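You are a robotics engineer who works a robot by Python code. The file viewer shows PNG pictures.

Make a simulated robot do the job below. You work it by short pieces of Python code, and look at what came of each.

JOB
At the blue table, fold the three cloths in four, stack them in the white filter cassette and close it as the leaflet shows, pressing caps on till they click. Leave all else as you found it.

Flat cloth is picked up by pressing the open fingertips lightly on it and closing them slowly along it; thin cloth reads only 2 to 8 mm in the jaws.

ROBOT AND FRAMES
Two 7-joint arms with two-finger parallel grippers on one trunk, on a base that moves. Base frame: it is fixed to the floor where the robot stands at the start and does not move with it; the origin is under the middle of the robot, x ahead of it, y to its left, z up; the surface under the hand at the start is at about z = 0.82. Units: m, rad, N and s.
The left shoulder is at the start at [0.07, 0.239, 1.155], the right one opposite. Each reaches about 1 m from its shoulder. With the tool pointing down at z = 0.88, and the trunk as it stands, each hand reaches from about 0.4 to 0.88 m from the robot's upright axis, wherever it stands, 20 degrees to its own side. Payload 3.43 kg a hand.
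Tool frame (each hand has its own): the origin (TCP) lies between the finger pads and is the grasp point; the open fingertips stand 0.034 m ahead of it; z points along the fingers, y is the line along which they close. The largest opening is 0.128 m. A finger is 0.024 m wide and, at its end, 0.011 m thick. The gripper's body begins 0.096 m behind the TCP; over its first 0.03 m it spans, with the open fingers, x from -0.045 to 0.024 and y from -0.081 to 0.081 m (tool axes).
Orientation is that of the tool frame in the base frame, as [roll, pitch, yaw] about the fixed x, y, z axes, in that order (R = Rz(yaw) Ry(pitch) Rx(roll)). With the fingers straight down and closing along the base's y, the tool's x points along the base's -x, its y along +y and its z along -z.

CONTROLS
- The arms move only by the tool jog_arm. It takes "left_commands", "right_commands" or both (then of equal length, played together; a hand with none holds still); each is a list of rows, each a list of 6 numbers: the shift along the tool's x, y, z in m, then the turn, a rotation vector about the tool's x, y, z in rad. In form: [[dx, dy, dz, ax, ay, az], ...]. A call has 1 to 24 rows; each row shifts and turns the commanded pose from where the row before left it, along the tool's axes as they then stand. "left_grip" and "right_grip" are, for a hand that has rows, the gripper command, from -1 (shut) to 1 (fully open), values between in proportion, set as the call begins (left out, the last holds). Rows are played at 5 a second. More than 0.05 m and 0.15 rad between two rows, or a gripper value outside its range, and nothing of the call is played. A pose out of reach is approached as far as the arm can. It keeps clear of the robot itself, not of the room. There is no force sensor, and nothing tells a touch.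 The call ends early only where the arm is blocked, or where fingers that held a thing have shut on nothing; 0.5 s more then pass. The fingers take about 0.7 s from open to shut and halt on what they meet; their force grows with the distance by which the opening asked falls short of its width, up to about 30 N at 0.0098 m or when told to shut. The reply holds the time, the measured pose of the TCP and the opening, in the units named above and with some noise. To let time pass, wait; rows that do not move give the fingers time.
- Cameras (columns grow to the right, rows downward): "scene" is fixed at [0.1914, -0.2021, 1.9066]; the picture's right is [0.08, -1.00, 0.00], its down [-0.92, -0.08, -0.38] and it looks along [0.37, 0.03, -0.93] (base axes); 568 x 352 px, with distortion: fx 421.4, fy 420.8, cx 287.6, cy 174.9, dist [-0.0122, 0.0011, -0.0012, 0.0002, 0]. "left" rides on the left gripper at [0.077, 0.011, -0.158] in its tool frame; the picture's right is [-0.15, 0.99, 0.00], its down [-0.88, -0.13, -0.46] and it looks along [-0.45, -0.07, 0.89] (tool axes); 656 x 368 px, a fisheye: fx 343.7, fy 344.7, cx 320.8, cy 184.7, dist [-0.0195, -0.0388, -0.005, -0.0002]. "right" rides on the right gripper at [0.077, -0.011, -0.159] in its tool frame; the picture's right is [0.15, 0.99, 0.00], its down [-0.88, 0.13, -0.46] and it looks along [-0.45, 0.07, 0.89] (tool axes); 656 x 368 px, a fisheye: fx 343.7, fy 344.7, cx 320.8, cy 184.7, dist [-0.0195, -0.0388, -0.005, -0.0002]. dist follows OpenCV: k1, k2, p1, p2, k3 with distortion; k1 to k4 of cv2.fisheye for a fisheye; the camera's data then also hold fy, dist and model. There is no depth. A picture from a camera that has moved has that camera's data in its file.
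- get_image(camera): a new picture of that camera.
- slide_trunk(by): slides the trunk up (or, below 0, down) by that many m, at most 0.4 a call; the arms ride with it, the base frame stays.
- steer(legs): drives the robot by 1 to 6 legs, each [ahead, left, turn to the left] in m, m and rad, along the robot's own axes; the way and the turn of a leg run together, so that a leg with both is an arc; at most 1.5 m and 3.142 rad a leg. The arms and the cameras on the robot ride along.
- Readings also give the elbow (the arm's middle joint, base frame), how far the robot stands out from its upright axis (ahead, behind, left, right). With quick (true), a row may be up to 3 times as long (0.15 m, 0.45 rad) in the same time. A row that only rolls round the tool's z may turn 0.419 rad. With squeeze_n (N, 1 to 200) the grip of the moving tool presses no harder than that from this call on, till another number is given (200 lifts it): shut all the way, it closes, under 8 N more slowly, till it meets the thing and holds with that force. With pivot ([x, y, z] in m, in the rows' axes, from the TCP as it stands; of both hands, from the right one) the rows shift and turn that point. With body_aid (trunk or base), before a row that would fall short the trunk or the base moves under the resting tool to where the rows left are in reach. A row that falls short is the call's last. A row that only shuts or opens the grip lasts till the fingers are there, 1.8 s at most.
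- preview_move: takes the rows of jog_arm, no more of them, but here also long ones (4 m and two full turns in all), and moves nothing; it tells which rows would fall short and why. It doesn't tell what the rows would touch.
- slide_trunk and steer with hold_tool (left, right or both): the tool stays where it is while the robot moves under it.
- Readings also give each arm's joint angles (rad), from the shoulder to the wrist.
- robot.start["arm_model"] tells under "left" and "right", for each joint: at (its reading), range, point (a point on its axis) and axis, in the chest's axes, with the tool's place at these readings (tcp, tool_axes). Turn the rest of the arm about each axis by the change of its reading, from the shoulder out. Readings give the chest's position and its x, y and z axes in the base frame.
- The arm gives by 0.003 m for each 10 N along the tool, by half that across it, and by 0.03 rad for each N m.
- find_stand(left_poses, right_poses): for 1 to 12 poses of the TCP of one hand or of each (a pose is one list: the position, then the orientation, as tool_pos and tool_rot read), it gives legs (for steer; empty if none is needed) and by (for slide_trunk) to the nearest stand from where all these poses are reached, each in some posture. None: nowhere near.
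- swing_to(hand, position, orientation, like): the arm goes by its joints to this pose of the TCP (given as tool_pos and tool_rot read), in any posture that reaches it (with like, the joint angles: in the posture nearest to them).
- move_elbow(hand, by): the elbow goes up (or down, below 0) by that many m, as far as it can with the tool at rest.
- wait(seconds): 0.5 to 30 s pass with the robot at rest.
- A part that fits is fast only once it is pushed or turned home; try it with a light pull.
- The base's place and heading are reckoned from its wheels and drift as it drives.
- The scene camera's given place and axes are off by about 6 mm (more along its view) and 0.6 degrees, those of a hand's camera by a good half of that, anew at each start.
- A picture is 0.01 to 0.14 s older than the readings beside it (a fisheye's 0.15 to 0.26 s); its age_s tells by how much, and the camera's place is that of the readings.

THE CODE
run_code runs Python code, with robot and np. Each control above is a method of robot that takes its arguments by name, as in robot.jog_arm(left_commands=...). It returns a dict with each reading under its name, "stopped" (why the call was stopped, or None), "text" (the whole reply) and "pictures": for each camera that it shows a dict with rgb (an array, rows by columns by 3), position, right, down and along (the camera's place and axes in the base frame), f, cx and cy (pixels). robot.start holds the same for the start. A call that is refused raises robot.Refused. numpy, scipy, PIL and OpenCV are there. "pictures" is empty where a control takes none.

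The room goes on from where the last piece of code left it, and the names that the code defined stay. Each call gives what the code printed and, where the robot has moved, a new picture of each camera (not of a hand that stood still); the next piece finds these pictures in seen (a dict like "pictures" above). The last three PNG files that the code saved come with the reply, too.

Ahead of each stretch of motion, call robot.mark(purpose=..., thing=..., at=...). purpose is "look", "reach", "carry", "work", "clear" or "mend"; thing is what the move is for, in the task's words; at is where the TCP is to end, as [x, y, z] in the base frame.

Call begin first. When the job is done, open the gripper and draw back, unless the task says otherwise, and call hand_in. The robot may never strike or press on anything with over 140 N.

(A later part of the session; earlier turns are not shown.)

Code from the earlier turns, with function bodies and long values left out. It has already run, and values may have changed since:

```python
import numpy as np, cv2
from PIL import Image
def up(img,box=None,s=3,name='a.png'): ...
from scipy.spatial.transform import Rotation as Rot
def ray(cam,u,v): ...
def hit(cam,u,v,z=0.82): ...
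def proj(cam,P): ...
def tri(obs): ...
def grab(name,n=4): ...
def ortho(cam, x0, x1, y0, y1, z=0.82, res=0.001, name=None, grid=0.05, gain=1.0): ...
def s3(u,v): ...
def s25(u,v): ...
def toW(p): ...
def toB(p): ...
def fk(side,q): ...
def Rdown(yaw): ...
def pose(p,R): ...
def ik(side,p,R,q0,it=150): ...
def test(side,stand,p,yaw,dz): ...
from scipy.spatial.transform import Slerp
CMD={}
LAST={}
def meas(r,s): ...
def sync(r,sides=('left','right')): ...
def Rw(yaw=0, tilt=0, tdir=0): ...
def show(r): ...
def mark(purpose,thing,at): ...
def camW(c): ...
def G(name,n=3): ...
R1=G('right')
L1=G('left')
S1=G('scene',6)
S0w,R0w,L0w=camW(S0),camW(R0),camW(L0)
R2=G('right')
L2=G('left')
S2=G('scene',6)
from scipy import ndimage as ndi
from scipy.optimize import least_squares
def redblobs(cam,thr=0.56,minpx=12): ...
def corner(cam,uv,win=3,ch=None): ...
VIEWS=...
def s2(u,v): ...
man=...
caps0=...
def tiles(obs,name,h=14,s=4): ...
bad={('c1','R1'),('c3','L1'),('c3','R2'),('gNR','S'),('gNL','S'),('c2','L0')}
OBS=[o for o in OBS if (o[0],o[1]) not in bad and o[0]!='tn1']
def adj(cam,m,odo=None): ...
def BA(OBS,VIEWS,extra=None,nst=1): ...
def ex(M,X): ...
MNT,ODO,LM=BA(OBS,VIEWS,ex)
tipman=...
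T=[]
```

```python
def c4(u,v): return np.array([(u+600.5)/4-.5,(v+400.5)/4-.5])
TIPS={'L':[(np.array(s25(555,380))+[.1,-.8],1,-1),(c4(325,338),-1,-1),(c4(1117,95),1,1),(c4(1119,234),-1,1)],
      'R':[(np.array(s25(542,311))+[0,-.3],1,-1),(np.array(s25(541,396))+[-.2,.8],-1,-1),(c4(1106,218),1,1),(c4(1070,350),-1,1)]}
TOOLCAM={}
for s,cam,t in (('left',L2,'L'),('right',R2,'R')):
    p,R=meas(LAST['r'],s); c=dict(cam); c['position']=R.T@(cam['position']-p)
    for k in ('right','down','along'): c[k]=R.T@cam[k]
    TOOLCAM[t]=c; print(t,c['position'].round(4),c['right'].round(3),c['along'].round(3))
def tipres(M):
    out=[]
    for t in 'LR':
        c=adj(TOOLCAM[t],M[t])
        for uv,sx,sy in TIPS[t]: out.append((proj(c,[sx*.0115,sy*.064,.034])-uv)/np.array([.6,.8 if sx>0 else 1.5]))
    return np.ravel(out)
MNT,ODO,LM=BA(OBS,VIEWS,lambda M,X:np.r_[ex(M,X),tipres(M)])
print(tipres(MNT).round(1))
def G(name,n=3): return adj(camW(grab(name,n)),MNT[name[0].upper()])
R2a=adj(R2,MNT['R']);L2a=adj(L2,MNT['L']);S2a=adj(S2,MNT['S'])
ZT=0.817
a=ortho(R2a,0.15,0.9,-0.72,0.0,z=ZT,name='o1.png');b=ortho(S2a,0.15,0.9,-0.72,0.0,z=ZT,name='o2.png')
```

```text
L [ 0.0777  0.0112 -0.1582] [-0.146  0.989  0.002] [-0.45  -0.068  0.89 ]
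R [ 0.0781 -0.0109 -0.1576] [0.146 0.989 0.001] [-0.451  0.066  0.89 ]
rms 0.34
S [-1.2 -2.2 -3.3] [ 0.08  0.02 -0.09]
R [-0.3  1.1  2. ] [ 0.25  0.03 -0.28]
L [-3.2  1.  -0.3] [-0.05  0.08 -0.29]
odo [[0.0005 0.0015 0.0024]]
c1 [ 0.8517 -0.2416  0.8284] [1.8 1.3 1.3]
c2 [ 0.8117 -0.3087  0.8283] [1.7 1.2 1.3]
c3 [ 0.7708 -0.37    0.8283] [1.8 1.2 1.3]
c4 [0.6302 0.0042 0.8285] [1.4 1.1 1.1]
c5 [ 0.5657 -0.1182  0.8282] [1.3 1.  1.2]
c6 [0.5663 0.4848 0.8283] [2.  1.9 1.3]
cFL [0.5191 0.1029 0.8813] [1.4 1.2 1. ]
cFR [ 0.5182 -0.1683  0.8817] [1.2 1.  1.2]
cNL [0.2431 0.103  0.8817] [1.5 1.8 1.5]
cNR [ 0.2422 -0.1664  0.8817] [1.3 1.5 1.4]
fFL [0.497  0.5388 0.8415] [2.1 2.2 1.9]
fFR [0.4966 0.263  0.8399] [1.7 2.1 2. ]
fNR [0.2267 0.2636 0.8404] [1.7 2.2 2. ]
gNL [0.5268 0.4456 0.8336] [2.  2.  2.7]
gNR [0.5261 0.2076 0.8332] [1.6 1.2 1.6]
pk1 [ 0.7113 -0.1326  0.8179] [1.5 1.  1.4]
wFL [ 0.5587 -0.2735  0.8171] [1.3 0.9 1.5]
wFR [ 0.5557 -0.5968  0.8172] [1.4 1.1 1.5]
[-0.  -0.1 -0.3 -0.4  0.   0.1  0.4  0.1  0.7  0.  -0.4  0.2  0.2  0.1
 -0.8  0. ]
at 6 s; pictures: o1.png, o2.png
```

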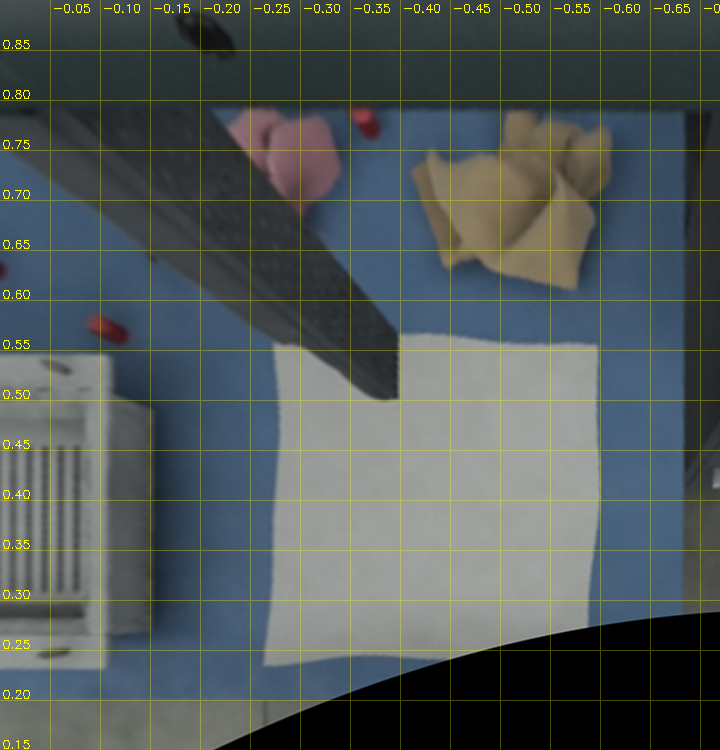

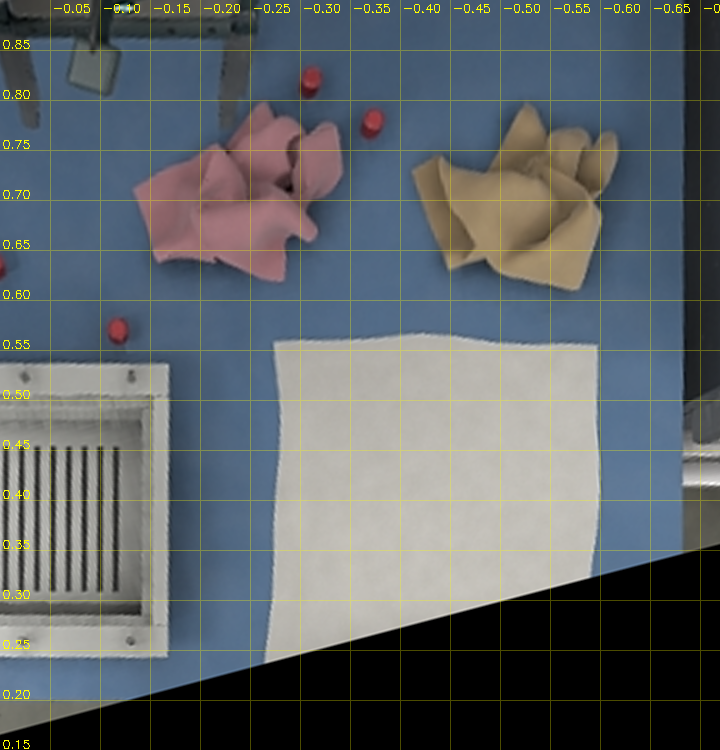

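```python
def grip(w): return float(np.clip(2*w/0.128-1,-1,1))
def tcp(tip,R): return np.asarray(tip,float)-0.034*R[:,2]
def tip_of(s): p,R=CMD[s]; return p+0.034*R[:,2]
def plan(paths,step=0.04,astep=0.14,ease=True,smooth=0):
    """paths: {side:[(tip,R),...]} equal length; returns {side:[(tcp,R),...]} one per row"""
    S=list(paths); W={s:[(tip_of(s),CMD[s][1])]+[(np.asarray(p,float),R) for p,R in paths[s]] for s in S}
    n=len(W[S[0]]); steps=np.broadcast_to(step,(n-1,)); cost=[]
    for i in range(n-1):
        c=1e-6
        for s in S:
            (p0,R0_),(p1,R1_)=W[s][i],W[s][i+1]
            c=max(c,np.linalg.norm(p1-p0)/steps[i],np.linalg.norm(tcp(p1,R1_)-tcp(p0,R0_))/max(steps[i],0.02),Rot.from_matrix(R0_.T@R1_).magnitude()/astep)
        cost.append(c)
    T=np.r_[0,np.cumsum(cost)]; tot=T[-1]
    if ease and tot>2:
        N=int(np.ceil(tot+1)); w=np.ones(N); w[0]=w[-1]=0.5; ts=np.cumsum(w)/w.sum()*tot
    else:
        N=int(np.ceil(tot)); ts=np.arange(1,N+1)/N*tot
    ts=np.minimum(ts,tot); out={}
    for s in S:
        Pp=np.array([w[0] for w in W[s]]); sl=Slerp(T,Rot.from_matrix([w[1] for w in W[s]]))
        Q=np.stack([np.interp(ts,T,Pp[:,k]) for k in range(3)],1)
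        for _ in range(smooth):
            Z=np.vstack([Pp[0],Q]); Q[:-1]=0.25*Z[:-2]+0.5*Z[1:-1]+0.25*Z[2:]
        Rs=sl(ts).as_matrix(); out[s]=[(tcp(q,R),R) for q,R in zip(Q,Rs)]
    return out
def torows(start,poses):
    p,R=start; rows=[]
    for q,Q in poses:
        rows.append([float(a) for a in np.r_[R.T@(q-p),Rot.from_matrix(R.T@Q).as_rotvec()]]); p,R=q,Q
    return rows
def play(pl,gl=None,gr=None,verbose=True,**kw):
    n=len(next(iter(pl.values()))); k=int(np.ceil(n/24)); m=int(np.ceil(n/k))
    for i in range(0,n,m):
        a=dict(kw)
        for s in pl: a[s+'_commands']=torows(CMD[s],pl[s][i:i+m])
        if i==0:
            if gl is not None: a['left_grip']=grip(gl)
            if gr is not None: a['right_grip']=grip(gr)
        r=robot.jog_arm(**a)
        for s in pl: CMD[s]=pl[s][i:i+m][-1]
        if r['stopped']:
            show(r); print(r['text'][:600]); sync(r,list(pl)); raise RuntimeError('stopped: '+str(r['stopped']))
    LAST['r']=r
    if verbose: show(r)
    return r
def paths(L,R_):
    d={}
    if L is not None: d['left']=L
    if R_ is not None: d['right']=R_
    return d
def go(L=None,R=None,gl=None,gr=None,step=0.04,astep=0.14,smooth=0,ease=True,verbose=True,**kw):
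    return play(plan(paths(L,R),step,astep,ease,smooth),gl,gr,verbose,**kw)
def prev(L=None,R=None,step=0.08,astep=0.3):
    pl=plan(paths(L,R),step,astep,False)
    while len(next(iter(pl.values())))>24:
        step*=1.3;astep*=1.3;pl=plan(paths(L,R),step,astep,False)
    r=robot.preview_move(**{s+'_commands':torows(CMD[s],pl[s]) for s in pl}); print(r['text']); return r
NL=np.array([0.234,-0.263]);NR=np.array([0.231,-0.587])
gL=NL+[0.025,-0.025];gR=NR+[0.025,0.025]
Lp=[([0.42,-0.24,1.05],Rw(-70)),([*gL,0.90],Rw(-135))]; Rp=[([0.32,-0.58,1.05],Rw(-22)),([*gR,0.90],Rw(-45))]
prev(Lp+[([*gL,0.815],Rw(-135)),([0.4,-0.29,0.96],Rw(-135)),([0.55,-0.295,0.83],Rw(-135))],Rp+[([*gR,0.815],Rw(-45)),([0.4,-0.565,0.96],Rw(-45)),([0.55,-0.57,0.83],Rw(-45))])
```

```text
right hand would fall short: row 3, 4, 5, 6, 7, 8, 9, 10 (row 3: joint 4 at its end (1 is at the shoulder); short by 0.01 m and 0.017 rad; another posture of the arm reaches the last pose; with body_aid the robot looks for a place from which the rows are in reach)
at 6 s; pictures: scene
```

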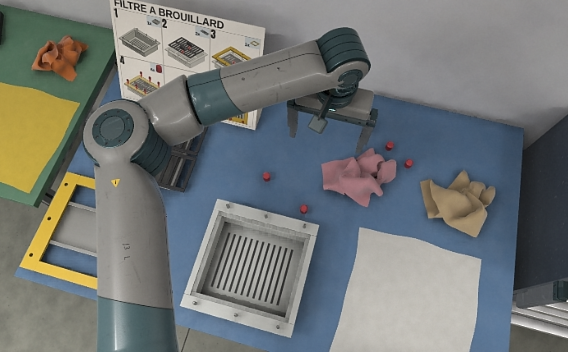

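```python
Lp=[([0.42,-0.24,1.02],Rw(-80)),([*(gL+[0.02,0]),0.88],Rw(-135))]; Rp=[([0.365,-0.58,0.99],Rw(-26)),([*(gR+[0.02,0]),0.88],Rw(-45))]
r=prev(Lp+[([*gL,0.815],Rw(-135)),([0.3,-0.29,0.92],Rw(-135)),([0.4,-0.29,0.96],Rw(-135)),([0.55,-0.295,0.83],Rw(-135))],Rp+[([*gR,0.815],Rw(-45)),([0.3,-0.565,0.92],Rw(-45)),([0.4,-0.565,0.96],Rw(-45)),([0.55,-0.57,0.83],Rw(-45))])
if 'short' not in r['text']:
    mark('reach','white cloth',[*gL,0.85])
    go(Lp,Rp,0.06,0.06,step=0.045,smooth=2)
    R3=G('right');L3=G('left')
    a=ortho(R3,0.15,0.45,-0.70,-0.40,z=ZT,res=0.0005,name='o1.png');b=ortho(L3,0.15,0.45,-0.45,-0.15,z=ZT,res=0.0005,name='o2.png')
```

```text
right hand would fall short: row 7, 8, 10 (row 7: joint 4 at its end (1 is at the shoulder); short by 0.023 m and 0.052 rad; another posture of the arm reaches the last pose; with body_aid the robot looks for a place from which the rows are in reach)
at 6 s; pictures: scene
```

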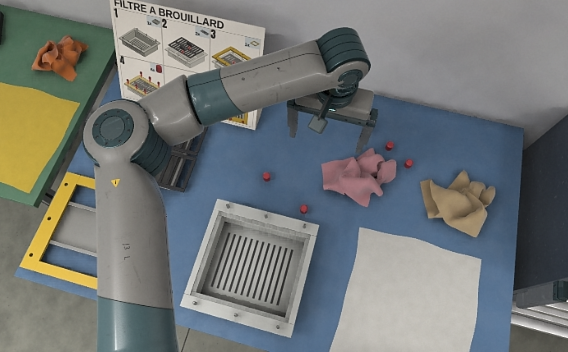

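```python
mark('reach','white cloth',[*gL,0.85])
r=robot.slide_trunk(by=0.06); sync(r); show(r)
Lp=[([0.42,-0.24,1.04],Rw(-80)),([*(gL+[0.02,0]),0.88],Rw(-135))]; Rp=[([0.365,-0.58,1.02],Rw(-26)),([*(gR+[0.02,0]),0.88],Rw(-45))]
r=prev(Lp+[([*gL,0.815],Rw(-135)),([0.3,-0.29,0.92],Rw(-135)),([0.4,-0.29,0.96],Rw(-135)),([0.55,-0.295,0.83],Rw(-135))],Rp+[([*gR,0.815],Rw(-45)),([0.3,-0.565,0.92],Rw(-45)),([0.4,-0.565,0.96],Rw(-45)),([0.55,-0.57,0.83],Rw(-45))])
if 'short' not in r['text']:
    go(Lp,Rp,0.06,0.06,step=0.045,smooth=2)
    R3=G('right');L3=G('left')
    a=ortho(R3,0.15,0.45,-0.70,-0.40,z=ZT,res=0.0005,name='o1.png');b=ortho(L3,0.15,0.45,-0.45,-0.15,z=ZT,res=0.0005,name='o2.png')
```

```text
t=7.1 stopped=None
 l p=[ 0.6287 -0.1387  1.2193] tip=[ 0.6288 -0.1386  1.1853] err_mm=[0. 0. 0.] err_deg=[0. 0. 0.] w=0.1281 q=[ 1.63  0.53 -1.49  1.57  1.61 -1.68  1.04] el=[0.43 0.13 1.42]
 r p=[ 0.3937 -0.6005  1.26  ] tip=[ 0.3936 -0.6004  1.226 ] err_mm=[0. 0. 0.] err_deg=[0. 0. 0.] w=0.1281 q=[ 1.75  1.11 -1.44  2.34 -1.31  1.72 -1.89] el=[ 0.25 -0.9   1.44]
every row is in reach
t=12.0 stopped=None
 l p=[ 0.2784 -0.2878  0.9156] tip=[ 0.2785 -0.2879  0.8816] err_mm=[-0.6  0.2  1.6] err_deg=[-0.1 -0.2  0.3] w=0.0595 q=[ 1.19  0.21 -2.02  2.22  0.94 -1.41 -0.21] el=[0.43 0.   1.23]
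 r p=[ 0.2755 -0.5617  0.9154] tip=[ 0.2754 -0.5617  0.8814] err_mm=[-0.5  0.3  1.4] err_deg=[ 0.1  0.2 -0.1] w=0.0605 q=[ 0.96  1.02 -1.8   2.43 -2.37  1.36 -0.82] el=[ 0.24 -0.88  1.25]
at 12 s; pictures: scene, right, left, o1.png, o2.png
```

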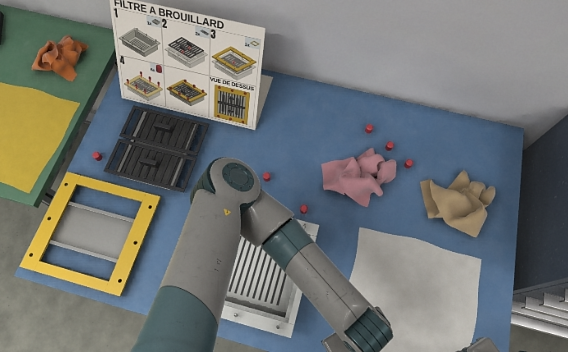

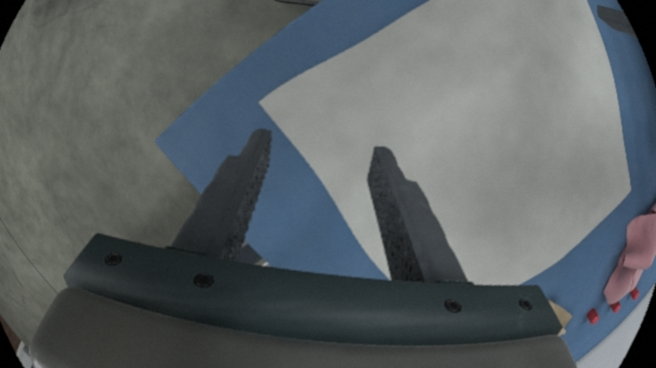

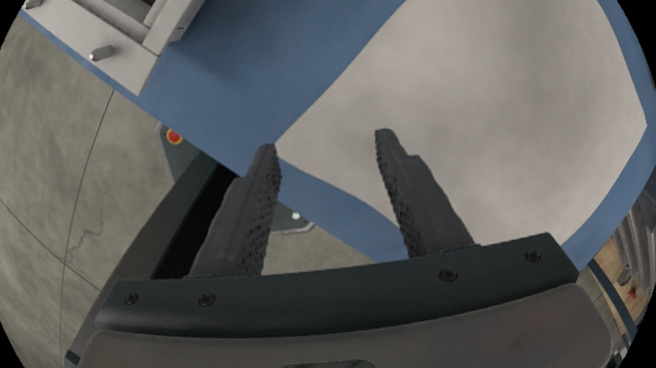

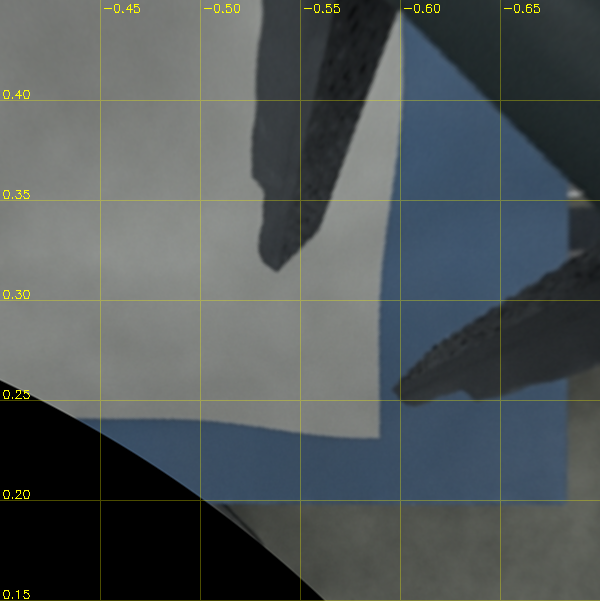

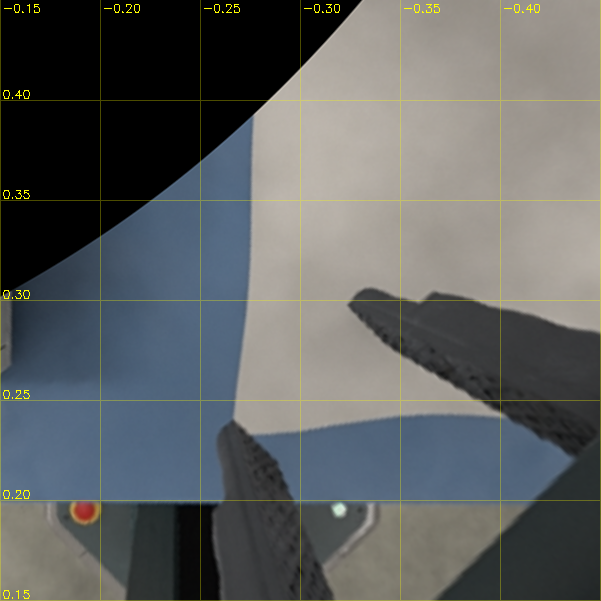

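```python
NL=np.array([0.233,-0.265]);NR=np.array([0.231,-0.590])
gL=NL+[0.025,-0.025];gR=NR+[0.025,0.025]
mark('reach','white cloth',[*gL,0.848])
go([([*gL,0.825],Rw(-135)),([*gL,0.814],Rw(-135))],[([*gR,0.825],Rw(-45)),([*gR,0.814],Rw(-45))],step=[0.025,0.006])
```

```text
t=13.4 stopped=None
 l p=[ 0.2568 -0.2896  0.8556] tip=[ 0.257  -0.2897  0.8216] err_mm=[-1.2  0.4  7.6] err_deg=[-0.1 -0.3  0.3] w=0.0595 q=[ 1.08  0.19 -2.09  2.12  0.82 -1.37 -0.21] el=[ 0.41 -0.    1.18]
 r p=[ 0.2555 -0.5641  0.8549] tip=[ 0.2556 -0.5641  0.8209] err_mm=[-0.5  0.9  6.9] err_deg=[ 0.1 -0.1 -0.1] w=0.0602 q=[ 0.85  0.99 -1.86  2.33 -2.52  1.27 -0.81] el=[ 0.23 -0.88  1.22]
at 13 s; pictures: scene, right, left
```

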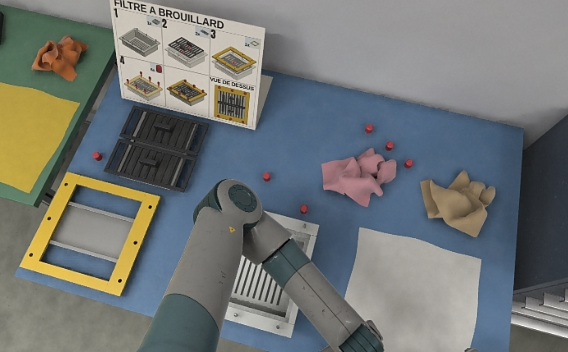

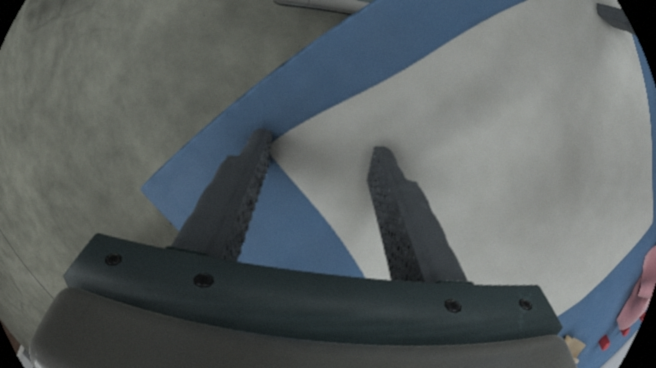

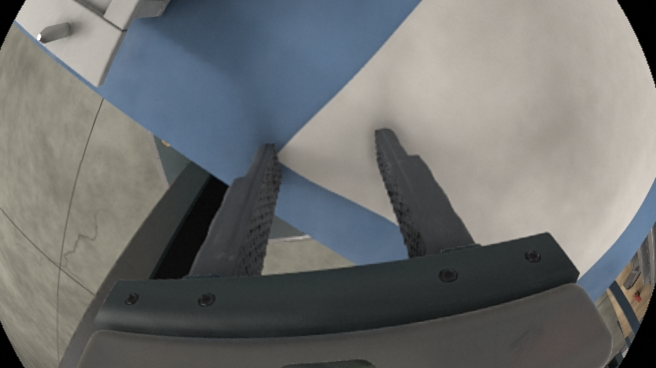

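```python
def hold(s,n=1): return [CMD[s]]*n
def strip(name,ims,box=(220,80,440,230),s=2,cols=3):
    T=[cv2.resize(i[box[1]:box[3],box[0]:box[2]],None,fx=s,fy=s,interpolation=cv2.INTER_CUBIC) for i in ims]
    while len(T)%cols: T.append(T[0]*0)
    Image.fromarray(np.vstack([np.hstack(T[i:i+cols]) for i in range(0,len(T),cols)])).save(name)
mark('work','white cloth',[*gL,0.852])
ZP=0.8175
r=go([([*gL,ZP],Rw(-135))],[([*gR,ZP],Rw(-45))],0.045,0.045)
IL=[r['pictures']['left']['rgb']];IR=[r['pictures']['right']['rgb']]
for w in (0.024,0.0):
    r=play({s:hold(s) for s in CMD},w,w,squeeze_n=30)
    IL.append(r['pictures']['left']['rgb']);IR.append(r['pictures']['right']['rgb'])
strip('t.png',IL+IR)
```

```text
t=14.3 stopped=None
 l p=[ 0.2569 -0.2904  0.8557] tip=[ 0.257  -0.2906  0.8217] err_mm=[-1.1 -0.4  4.2] err_deg=[-0.3 -0.1  0.2] w=0.0451 q=[ 1.08  0.19 -2.09  2.12  0.82 -1.37 -0.21] el=[ 0.41 -0.    1.18]
 r p=[ 0.2556 -0.5636  0.855 ] tip=[ 0.2557 -0.5636  0.821 ] err_mm=[-0.4  1.4  3.5] err_deg=[-0.  -0.1  0.1] w=0.0430 q=[ 0.85  0.99 -1.86  2.33 -2.52  1.27 -0.81] el=[ 0.23 -0.88  1.22]
Traceback (most recent call last):
  File "code17", line 10, in <module>
    IL=[r['pictures']['left']['rgb']];IR=[r['pictures']['right']['rgb']]
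        ~~~~~~~~~~~~~^^^^^^^^
KeyError: 'left'
at 14 s; pictures: scene, right, left
```

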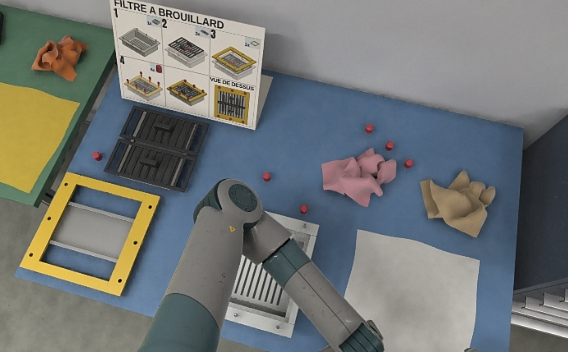

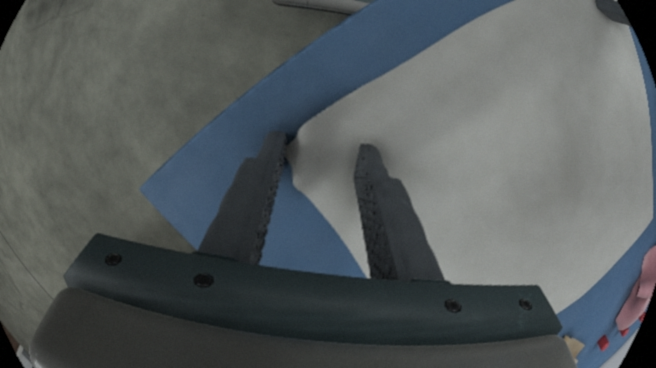

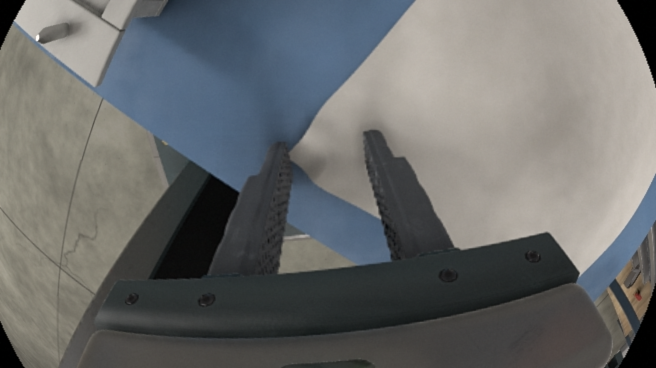

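```python
def img(s): return robot.get_image(camera=s)['pictures'][s]['rgb']
IL=[img('left')];IR=[img('right')]
for w in (0.024,0.0):
    r=play({s:hold(s) for s in CMD},w,w,squeeze_n=30)
    IL.append(img('left'));IR.append(img('right'))
strip('t.png',IL+IR)
```

```text
t=15.4 stopped=None
 l p=[ 0.2573 -0.291   0.8558] tip=[ 0.2574 -0.2912  0.8218] err_mm=[-0.7 -1.   4.3] err_deg=[-0.2 -0.1  0. ] w=0.0234 q=[ 1.09  0.19 -2.09  2.12  0.83 -1.36 -0.22] el=[ 0.41 -0.    1.18]
 r p=[ 0.2558 -0.5633  0.855 ] tip=[ 0.2559 -0.5632  0.821 ] err_mm=[-0.2  1.7  3.5] err_deg=[ 0.2 -0.2 -0.2] w=0.0238 q=[ 0.85  1.   -1.86  2.33 -2.52  1.27 -0.8 ] el=[ 0.23 -0.88  1.22]
t=20.5 stopped=None
 l p=[ 0.2574 -0.2915  0.8558] tip=[ 0.2574 -0.2919  0.8218] err_mm=[-0.6 -1.5  4.3] err_deg=[-0.6  0.  -0.2] w=0.0059 q=[ 1.09  0.2  -2.09  2.12  0.82 -1.36 -0.22] el=[ 0.41 -0.    1.18]
 r p=[ 0.2555 -0.5622  0.8551] tip=[ 0.2557 -0.5619  0.8211] err_mm=[-0.5  2.8  3.6] err_deg=[ 0.4 -0.3  0. ] w=0.0049 q=[ 0.84  0.99 -1.86  2.33 -2.53  1.27 -0.8 ] el=[ 0.23 -0.88  1.22]
at 21 s; pictures: scene, right, left, t.png
```

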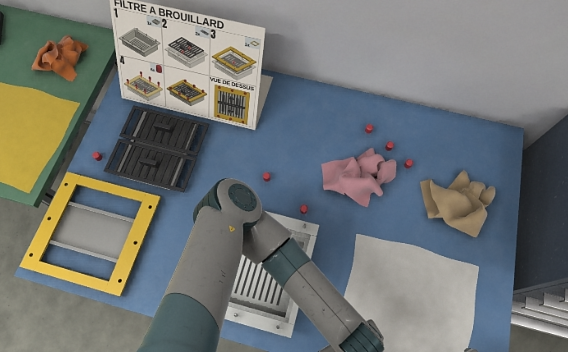

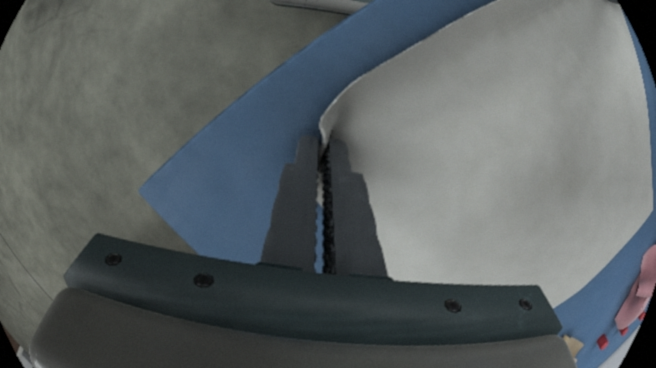

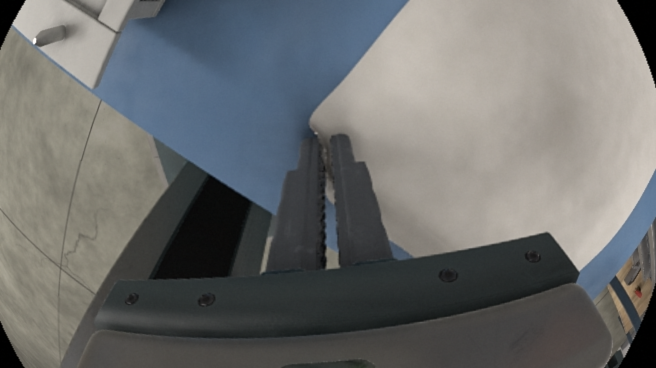

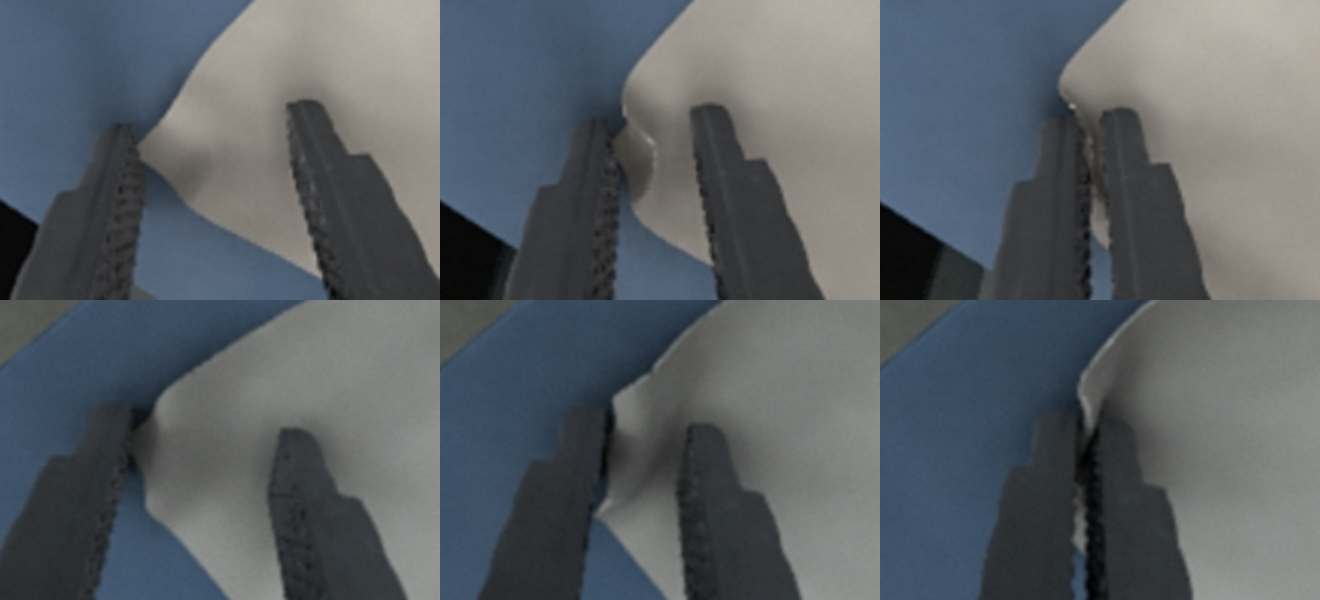

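```python
S=G('scene')
chw=lambda im:im[...,0]-0.4*im[...,2]
FL=hit(S,*corner(S,(356,235),2,chw),z=0.818);FR=hit(S,*corner(S,(479,266),2,chw),z=0.818);print(FL,FR)
u0=0.2575;u1=(FL[0]+FR[0])/2-0.03
Lp=[];Rp=[]
for a in np.radians([25,50,75,100,125,148]):
    f=(1-np.cos(a))/2; z=0.822+0.105*np.sin(a)
    Lp.append(([u0+f*(u1-u0),-0.294+f*(FL[1]-0.028+0.294),z],Rw(-135)));Rp.append(([u0+f*(u1-u0),-0.561+f*(FR[1]+0.028+0.561),z],Rw(-45)))
print(Lp[-1][0],Rp[-1][0])
mark('work','white cloth',tcp(*Lp[-1]))
r=go(Lp,Rp,step=0.022)
```

```text
[ 0.53802536 -0.26838385  0.818     ] [ 0.53471775 -0.59238666  0.818     ]
[np.float64(0.4874633007941187), np.float64(-0.29620273425340227), np.float64(0.8776415227444865)] [np.float64(0.4874633007941187), np.float64(-0.5641293523147184), np.float64(0.8776415227444865)]
t=24.0 stopped=None
 l p=[ 0.4868 -0.2957  0.9132] tip=[ 0.4868 -0.2956  0.8792] err_mm=[-0.6  0.5  1.6] err_deg=[ 0.1  0.1 -0.1] w=0.0014 q=[ 1.31  0.25 -1.91  1.7   1.25 -1.22 -0.8 ] el=[0.45 0.02 1.28]
 r p=[ 0.4867 -0.5639  0.9124] tip=[ 0.4868 -0.5639  0.8784] err_mm=[-0.7  0.2  0.8] err_deg=[ 0.1 -0.1 -0.1] w=0.0021 q=[ 1.15  0.85 -1.69  1.89 -1.99  1.26 -1.23] el=[ 0.32 -0.83  1.27]
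at 24 s; pictures: scene, right, left
```

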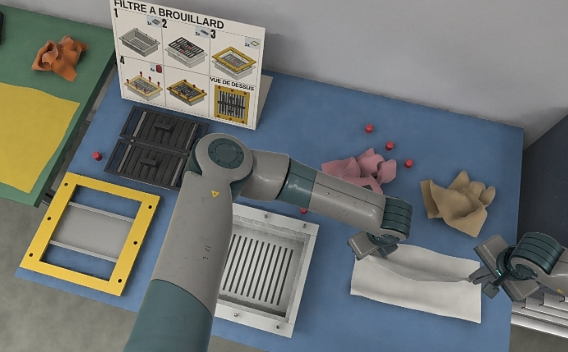

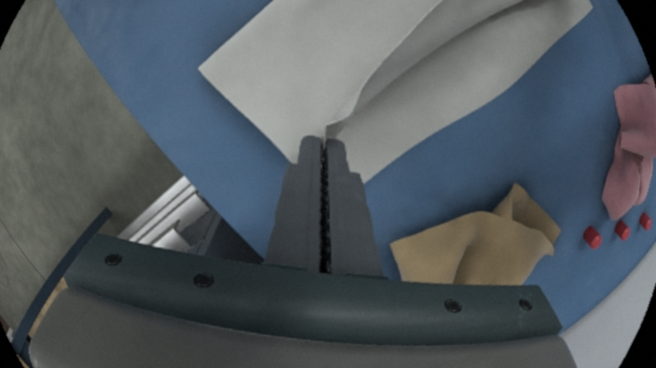

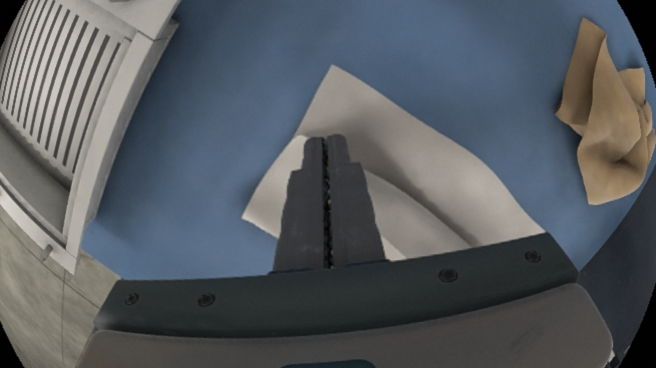

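```python
def look(x0=0.25,x1=0.65,y0=-0.68,y1=-0.18,z=0.82,which=('scene','left','right'),res=0.001,name='o.png'):
    global S,Lc,Rc
    S=G('scene',4);Lc=G('left');Rc=G('right'); T=[]
    for w in which:
        ortho(dict(scene=S,left=Lc,right=Rc)[w],x0,x1,y0,y1,z=z,res=res,name='_t.png'); T.append(np.array(Image.open('_t.png')))
    import os; os.remove('_t.png')
    Image.fromarray(np.hstack(T)).save(name)
look()
up(Lc['rgb'],(200,40,560,280),4,'l.png');up(Rc['rgb'],(180,0,600,240),3.5,'r.png')
```

```text
at 24 s; pictures: o.png, l.png, r.png
```

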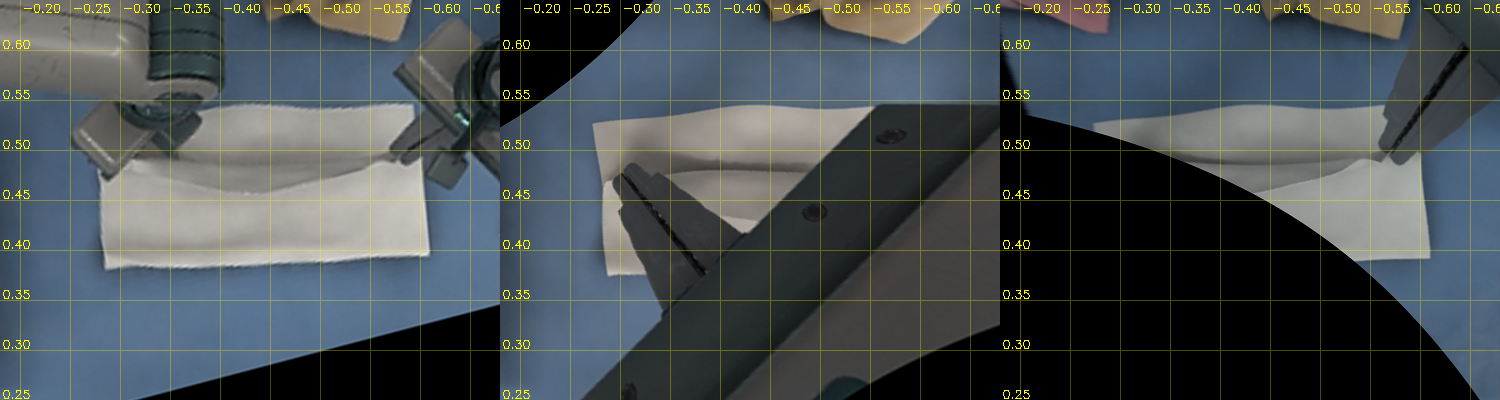

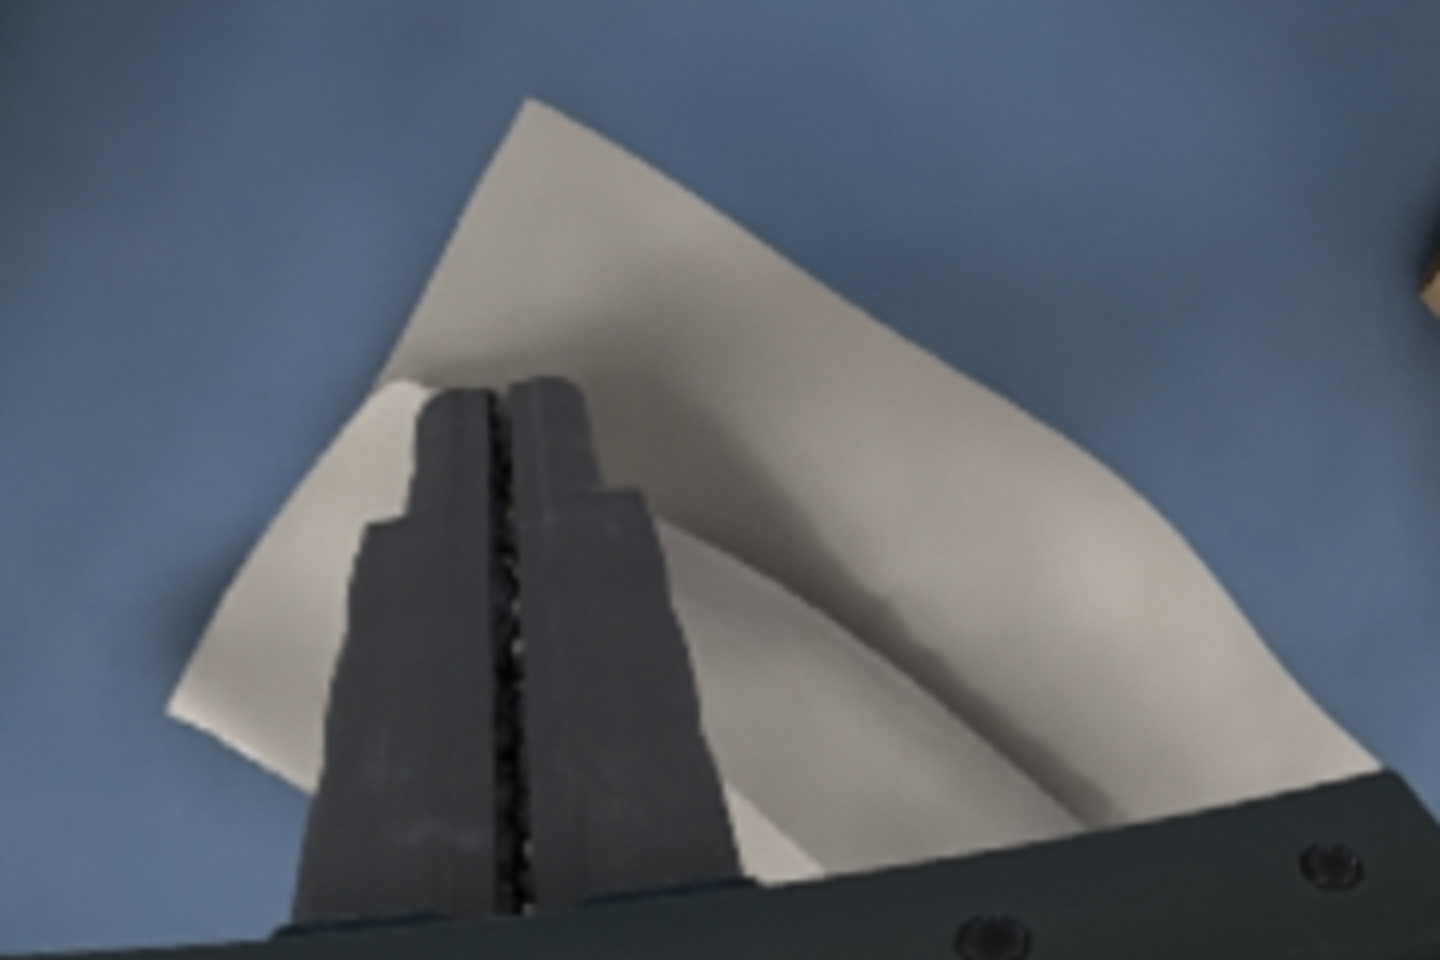

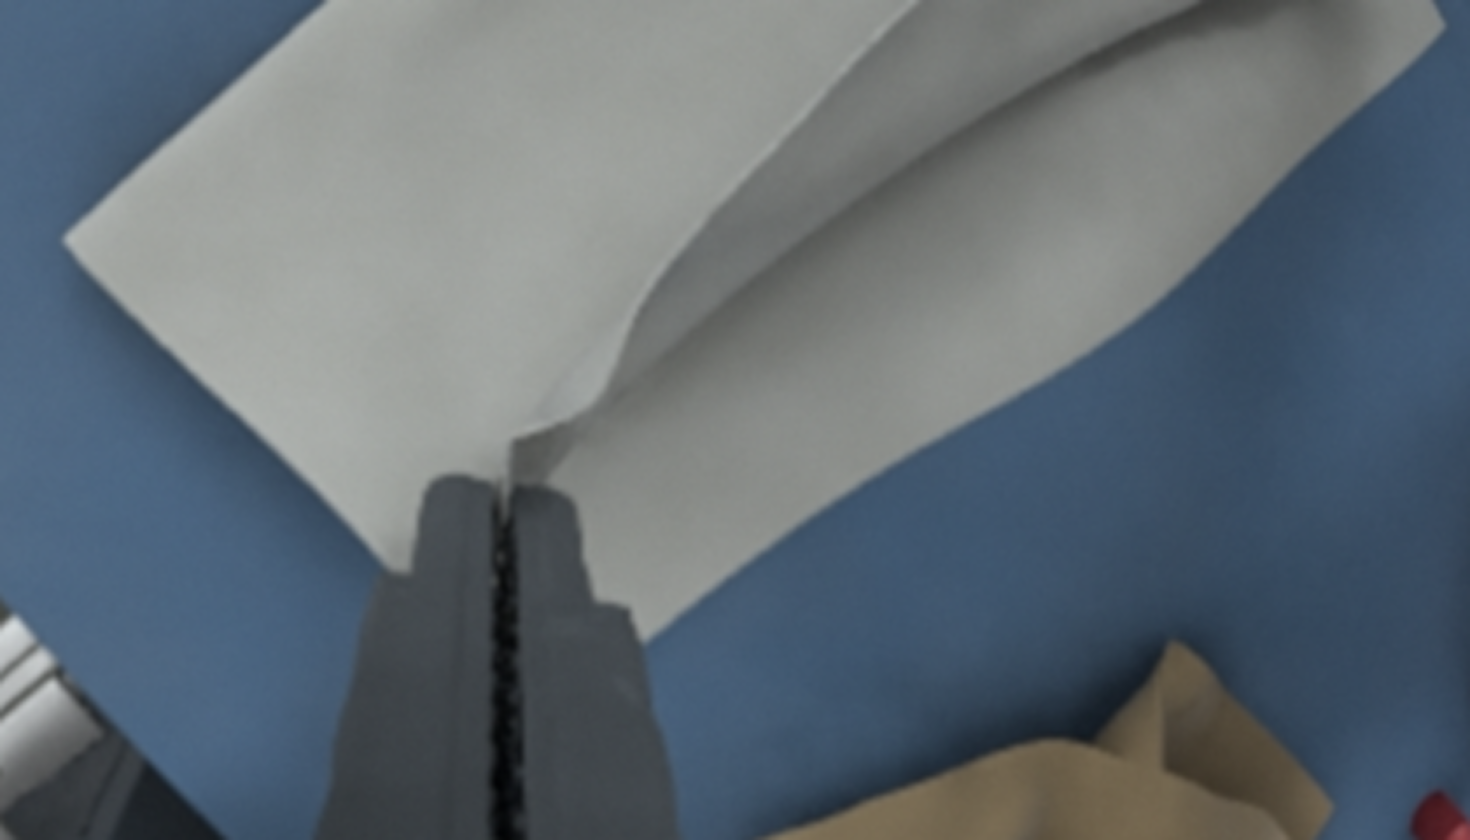

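```python
Lp=[([0.497,-0.291,0.852],Rw(-135,28,180))];Rp=[([0.513,-0.568,0.852],Rw(-45,28,180))]
r=prev(Lp,Rp)
if 'short' not in r['text']:
    mark('work','white cloth',tcp(*Lp[-1]))
    go(Lp,Rp,step=0.015,astep=0.1)
    look()
    up(Lc['rgb'],(200,40,560,280),3,'l.png');up(Rc['rgb'],(180,0,600,240),3,'r.png')
```

```text
every row is in reach
t=25.9 stopped=None
 l p=[ 0.5122 -0.2903  0.883 ] tip=[ 0.4963 -0.2903  0.8529] err_mm=[-0.8  0.7  1. ] err_deg=[-0.  -0.1  0.2] w=0.0014 q=[ 1.19  0.12 -1.78  1.08  1.75 -1.44 -1.41] el=[ 0.44 -0.04  1.23]
 r p=[ 0.5282 -0.5672  0.883 ] tip=[ 0.5122 -0.5672  0.853 ] err_mm=[-0.7  0.8  1. ] err_deg=[-0.2  0.1 -0.2] w=0.0021 q=[ 1.15  0.57 -1.67  1.22 -1.5   1.54 -1.72] el=[ 0.38 -0.74  1.24]
at 26 s; pictures: scene, right, left, o.png, l.png, r.png
```

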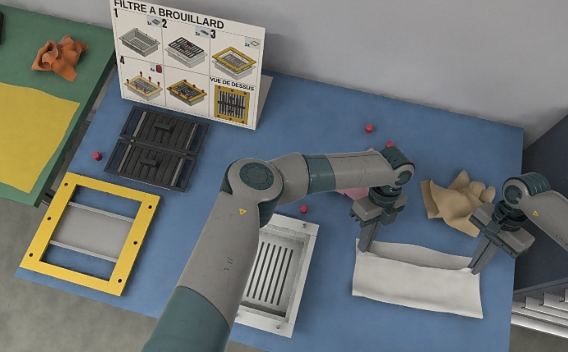

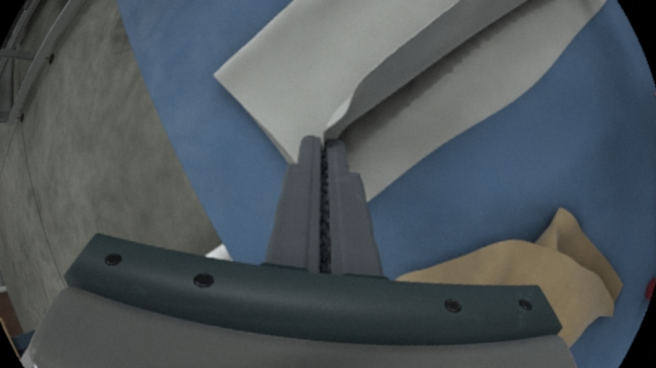

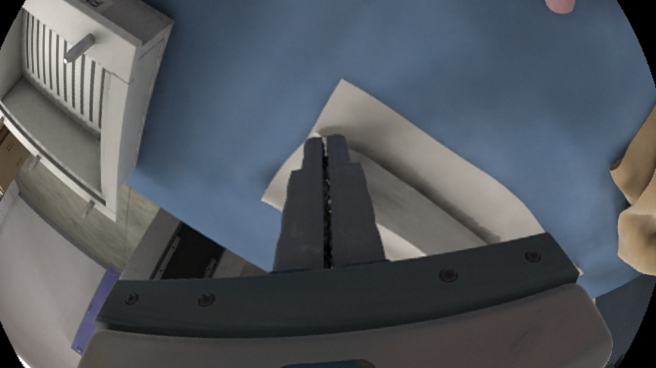

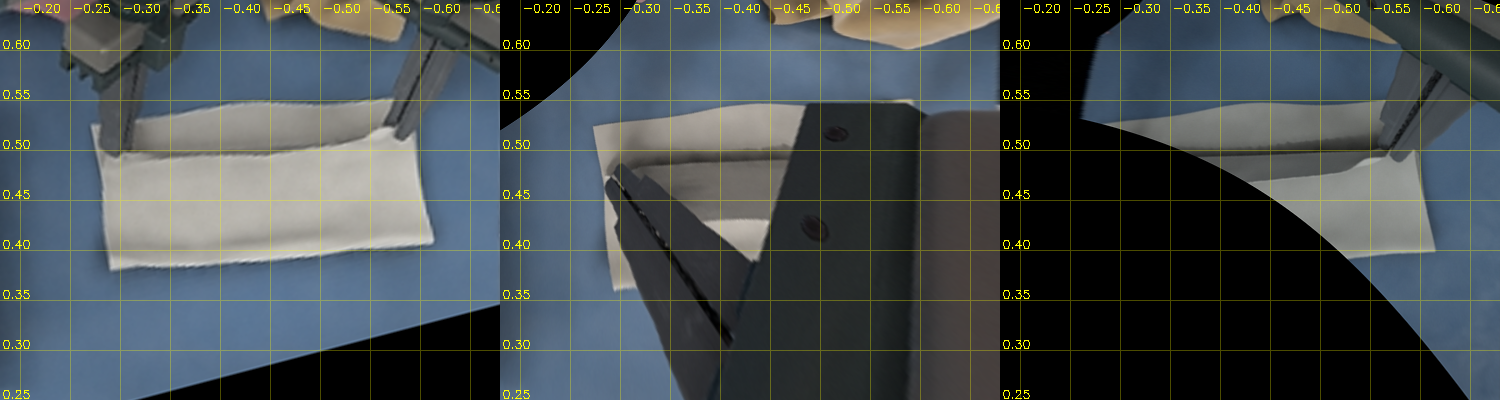

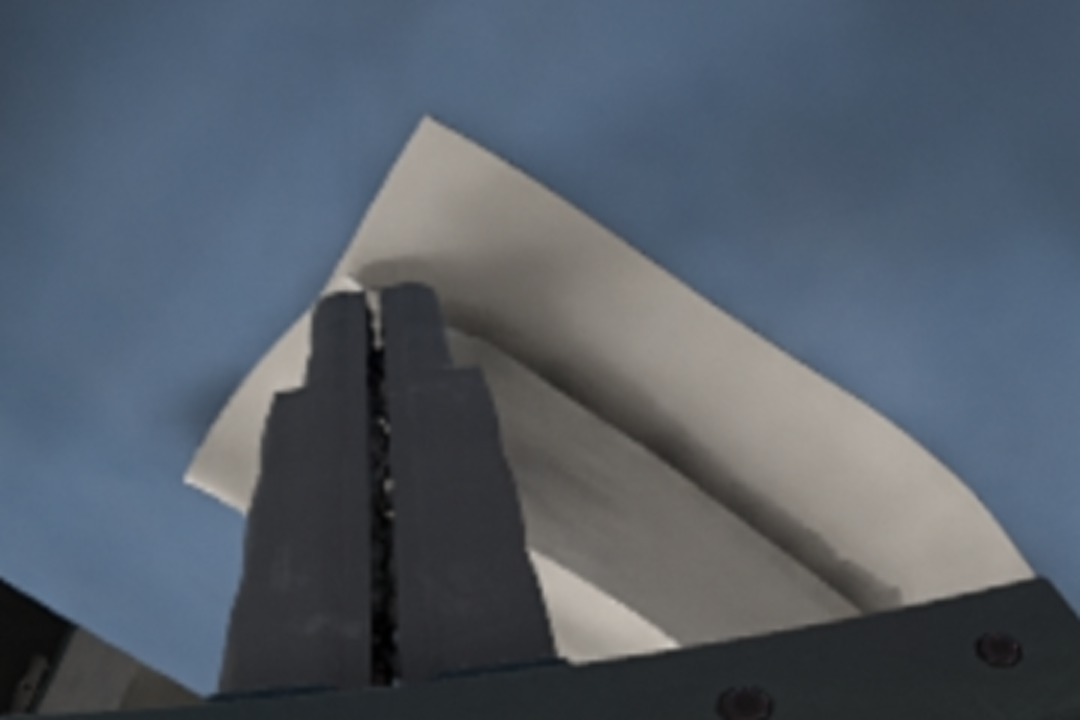

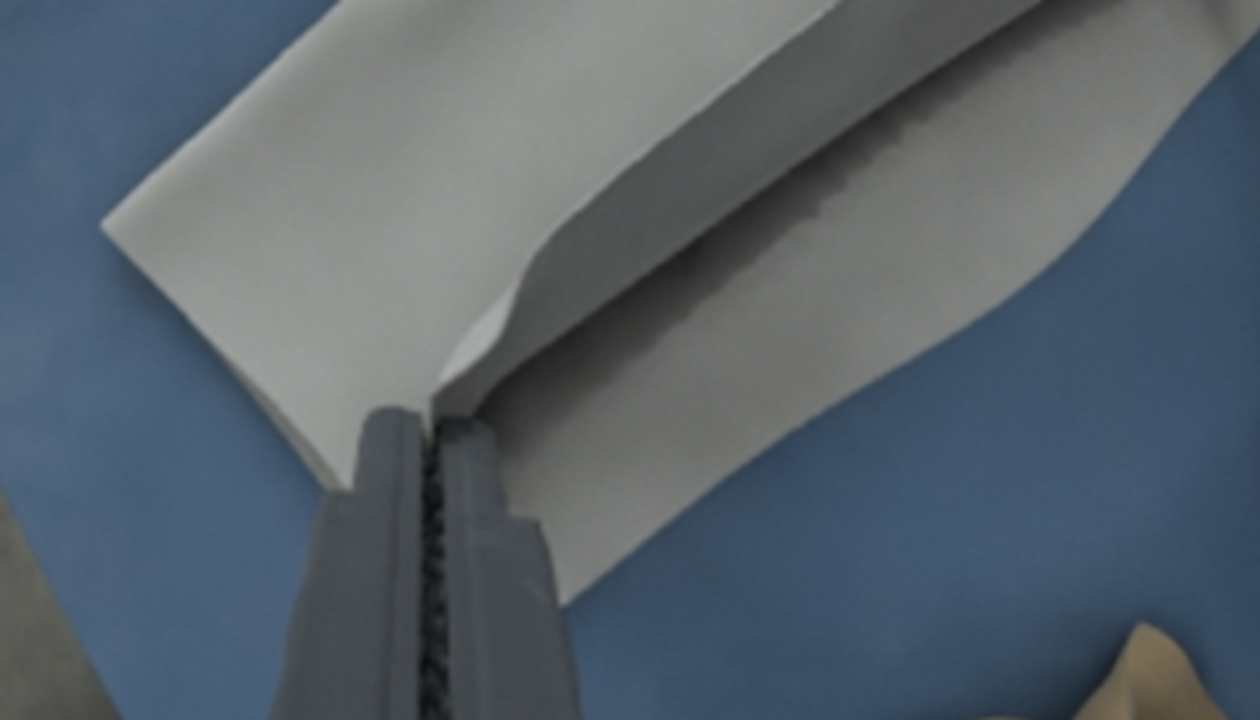

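```python
mark('clear','white cloth',[0.52,-0.27,0.95])
r=play({s:hold(s) for s in CMD},0.045,0.045)
IL=[img('left')];IR=[img('right')]
strip('t.png',IL+IR,box=(150,0,550,260),cols=2)
```

```text
t=26.8 stopped=None
 l p=[ 0.5125 -0.291   0.8829] tip=[ 0.4966 -0.291   0.8529] err_mm=[-0.4 -0.   0.9] err_deg=[ 0.1 -0.1  0.1] w=0.0451 q=[ 1.19  0.12 -1.78  1.08  1.75 -1.45 -1.41] el=[ 0.44 -0.04  1.23]
 r p=[ 0.5285 -0.5677  0.8824] tip=[ 0.5125 -0.5676  0.8524] err_mm=[-0.5  0.3  0.4] err_deg=[-0.1  0.1 -0.2] w=0.0455 q=[ 1.15  0.57 -1.67  1.21 -1.5   1.54 -1.72] el=[ 0.38 -0.74  1.24]
at 27 s; pictures: scene, right, left, t.png
```

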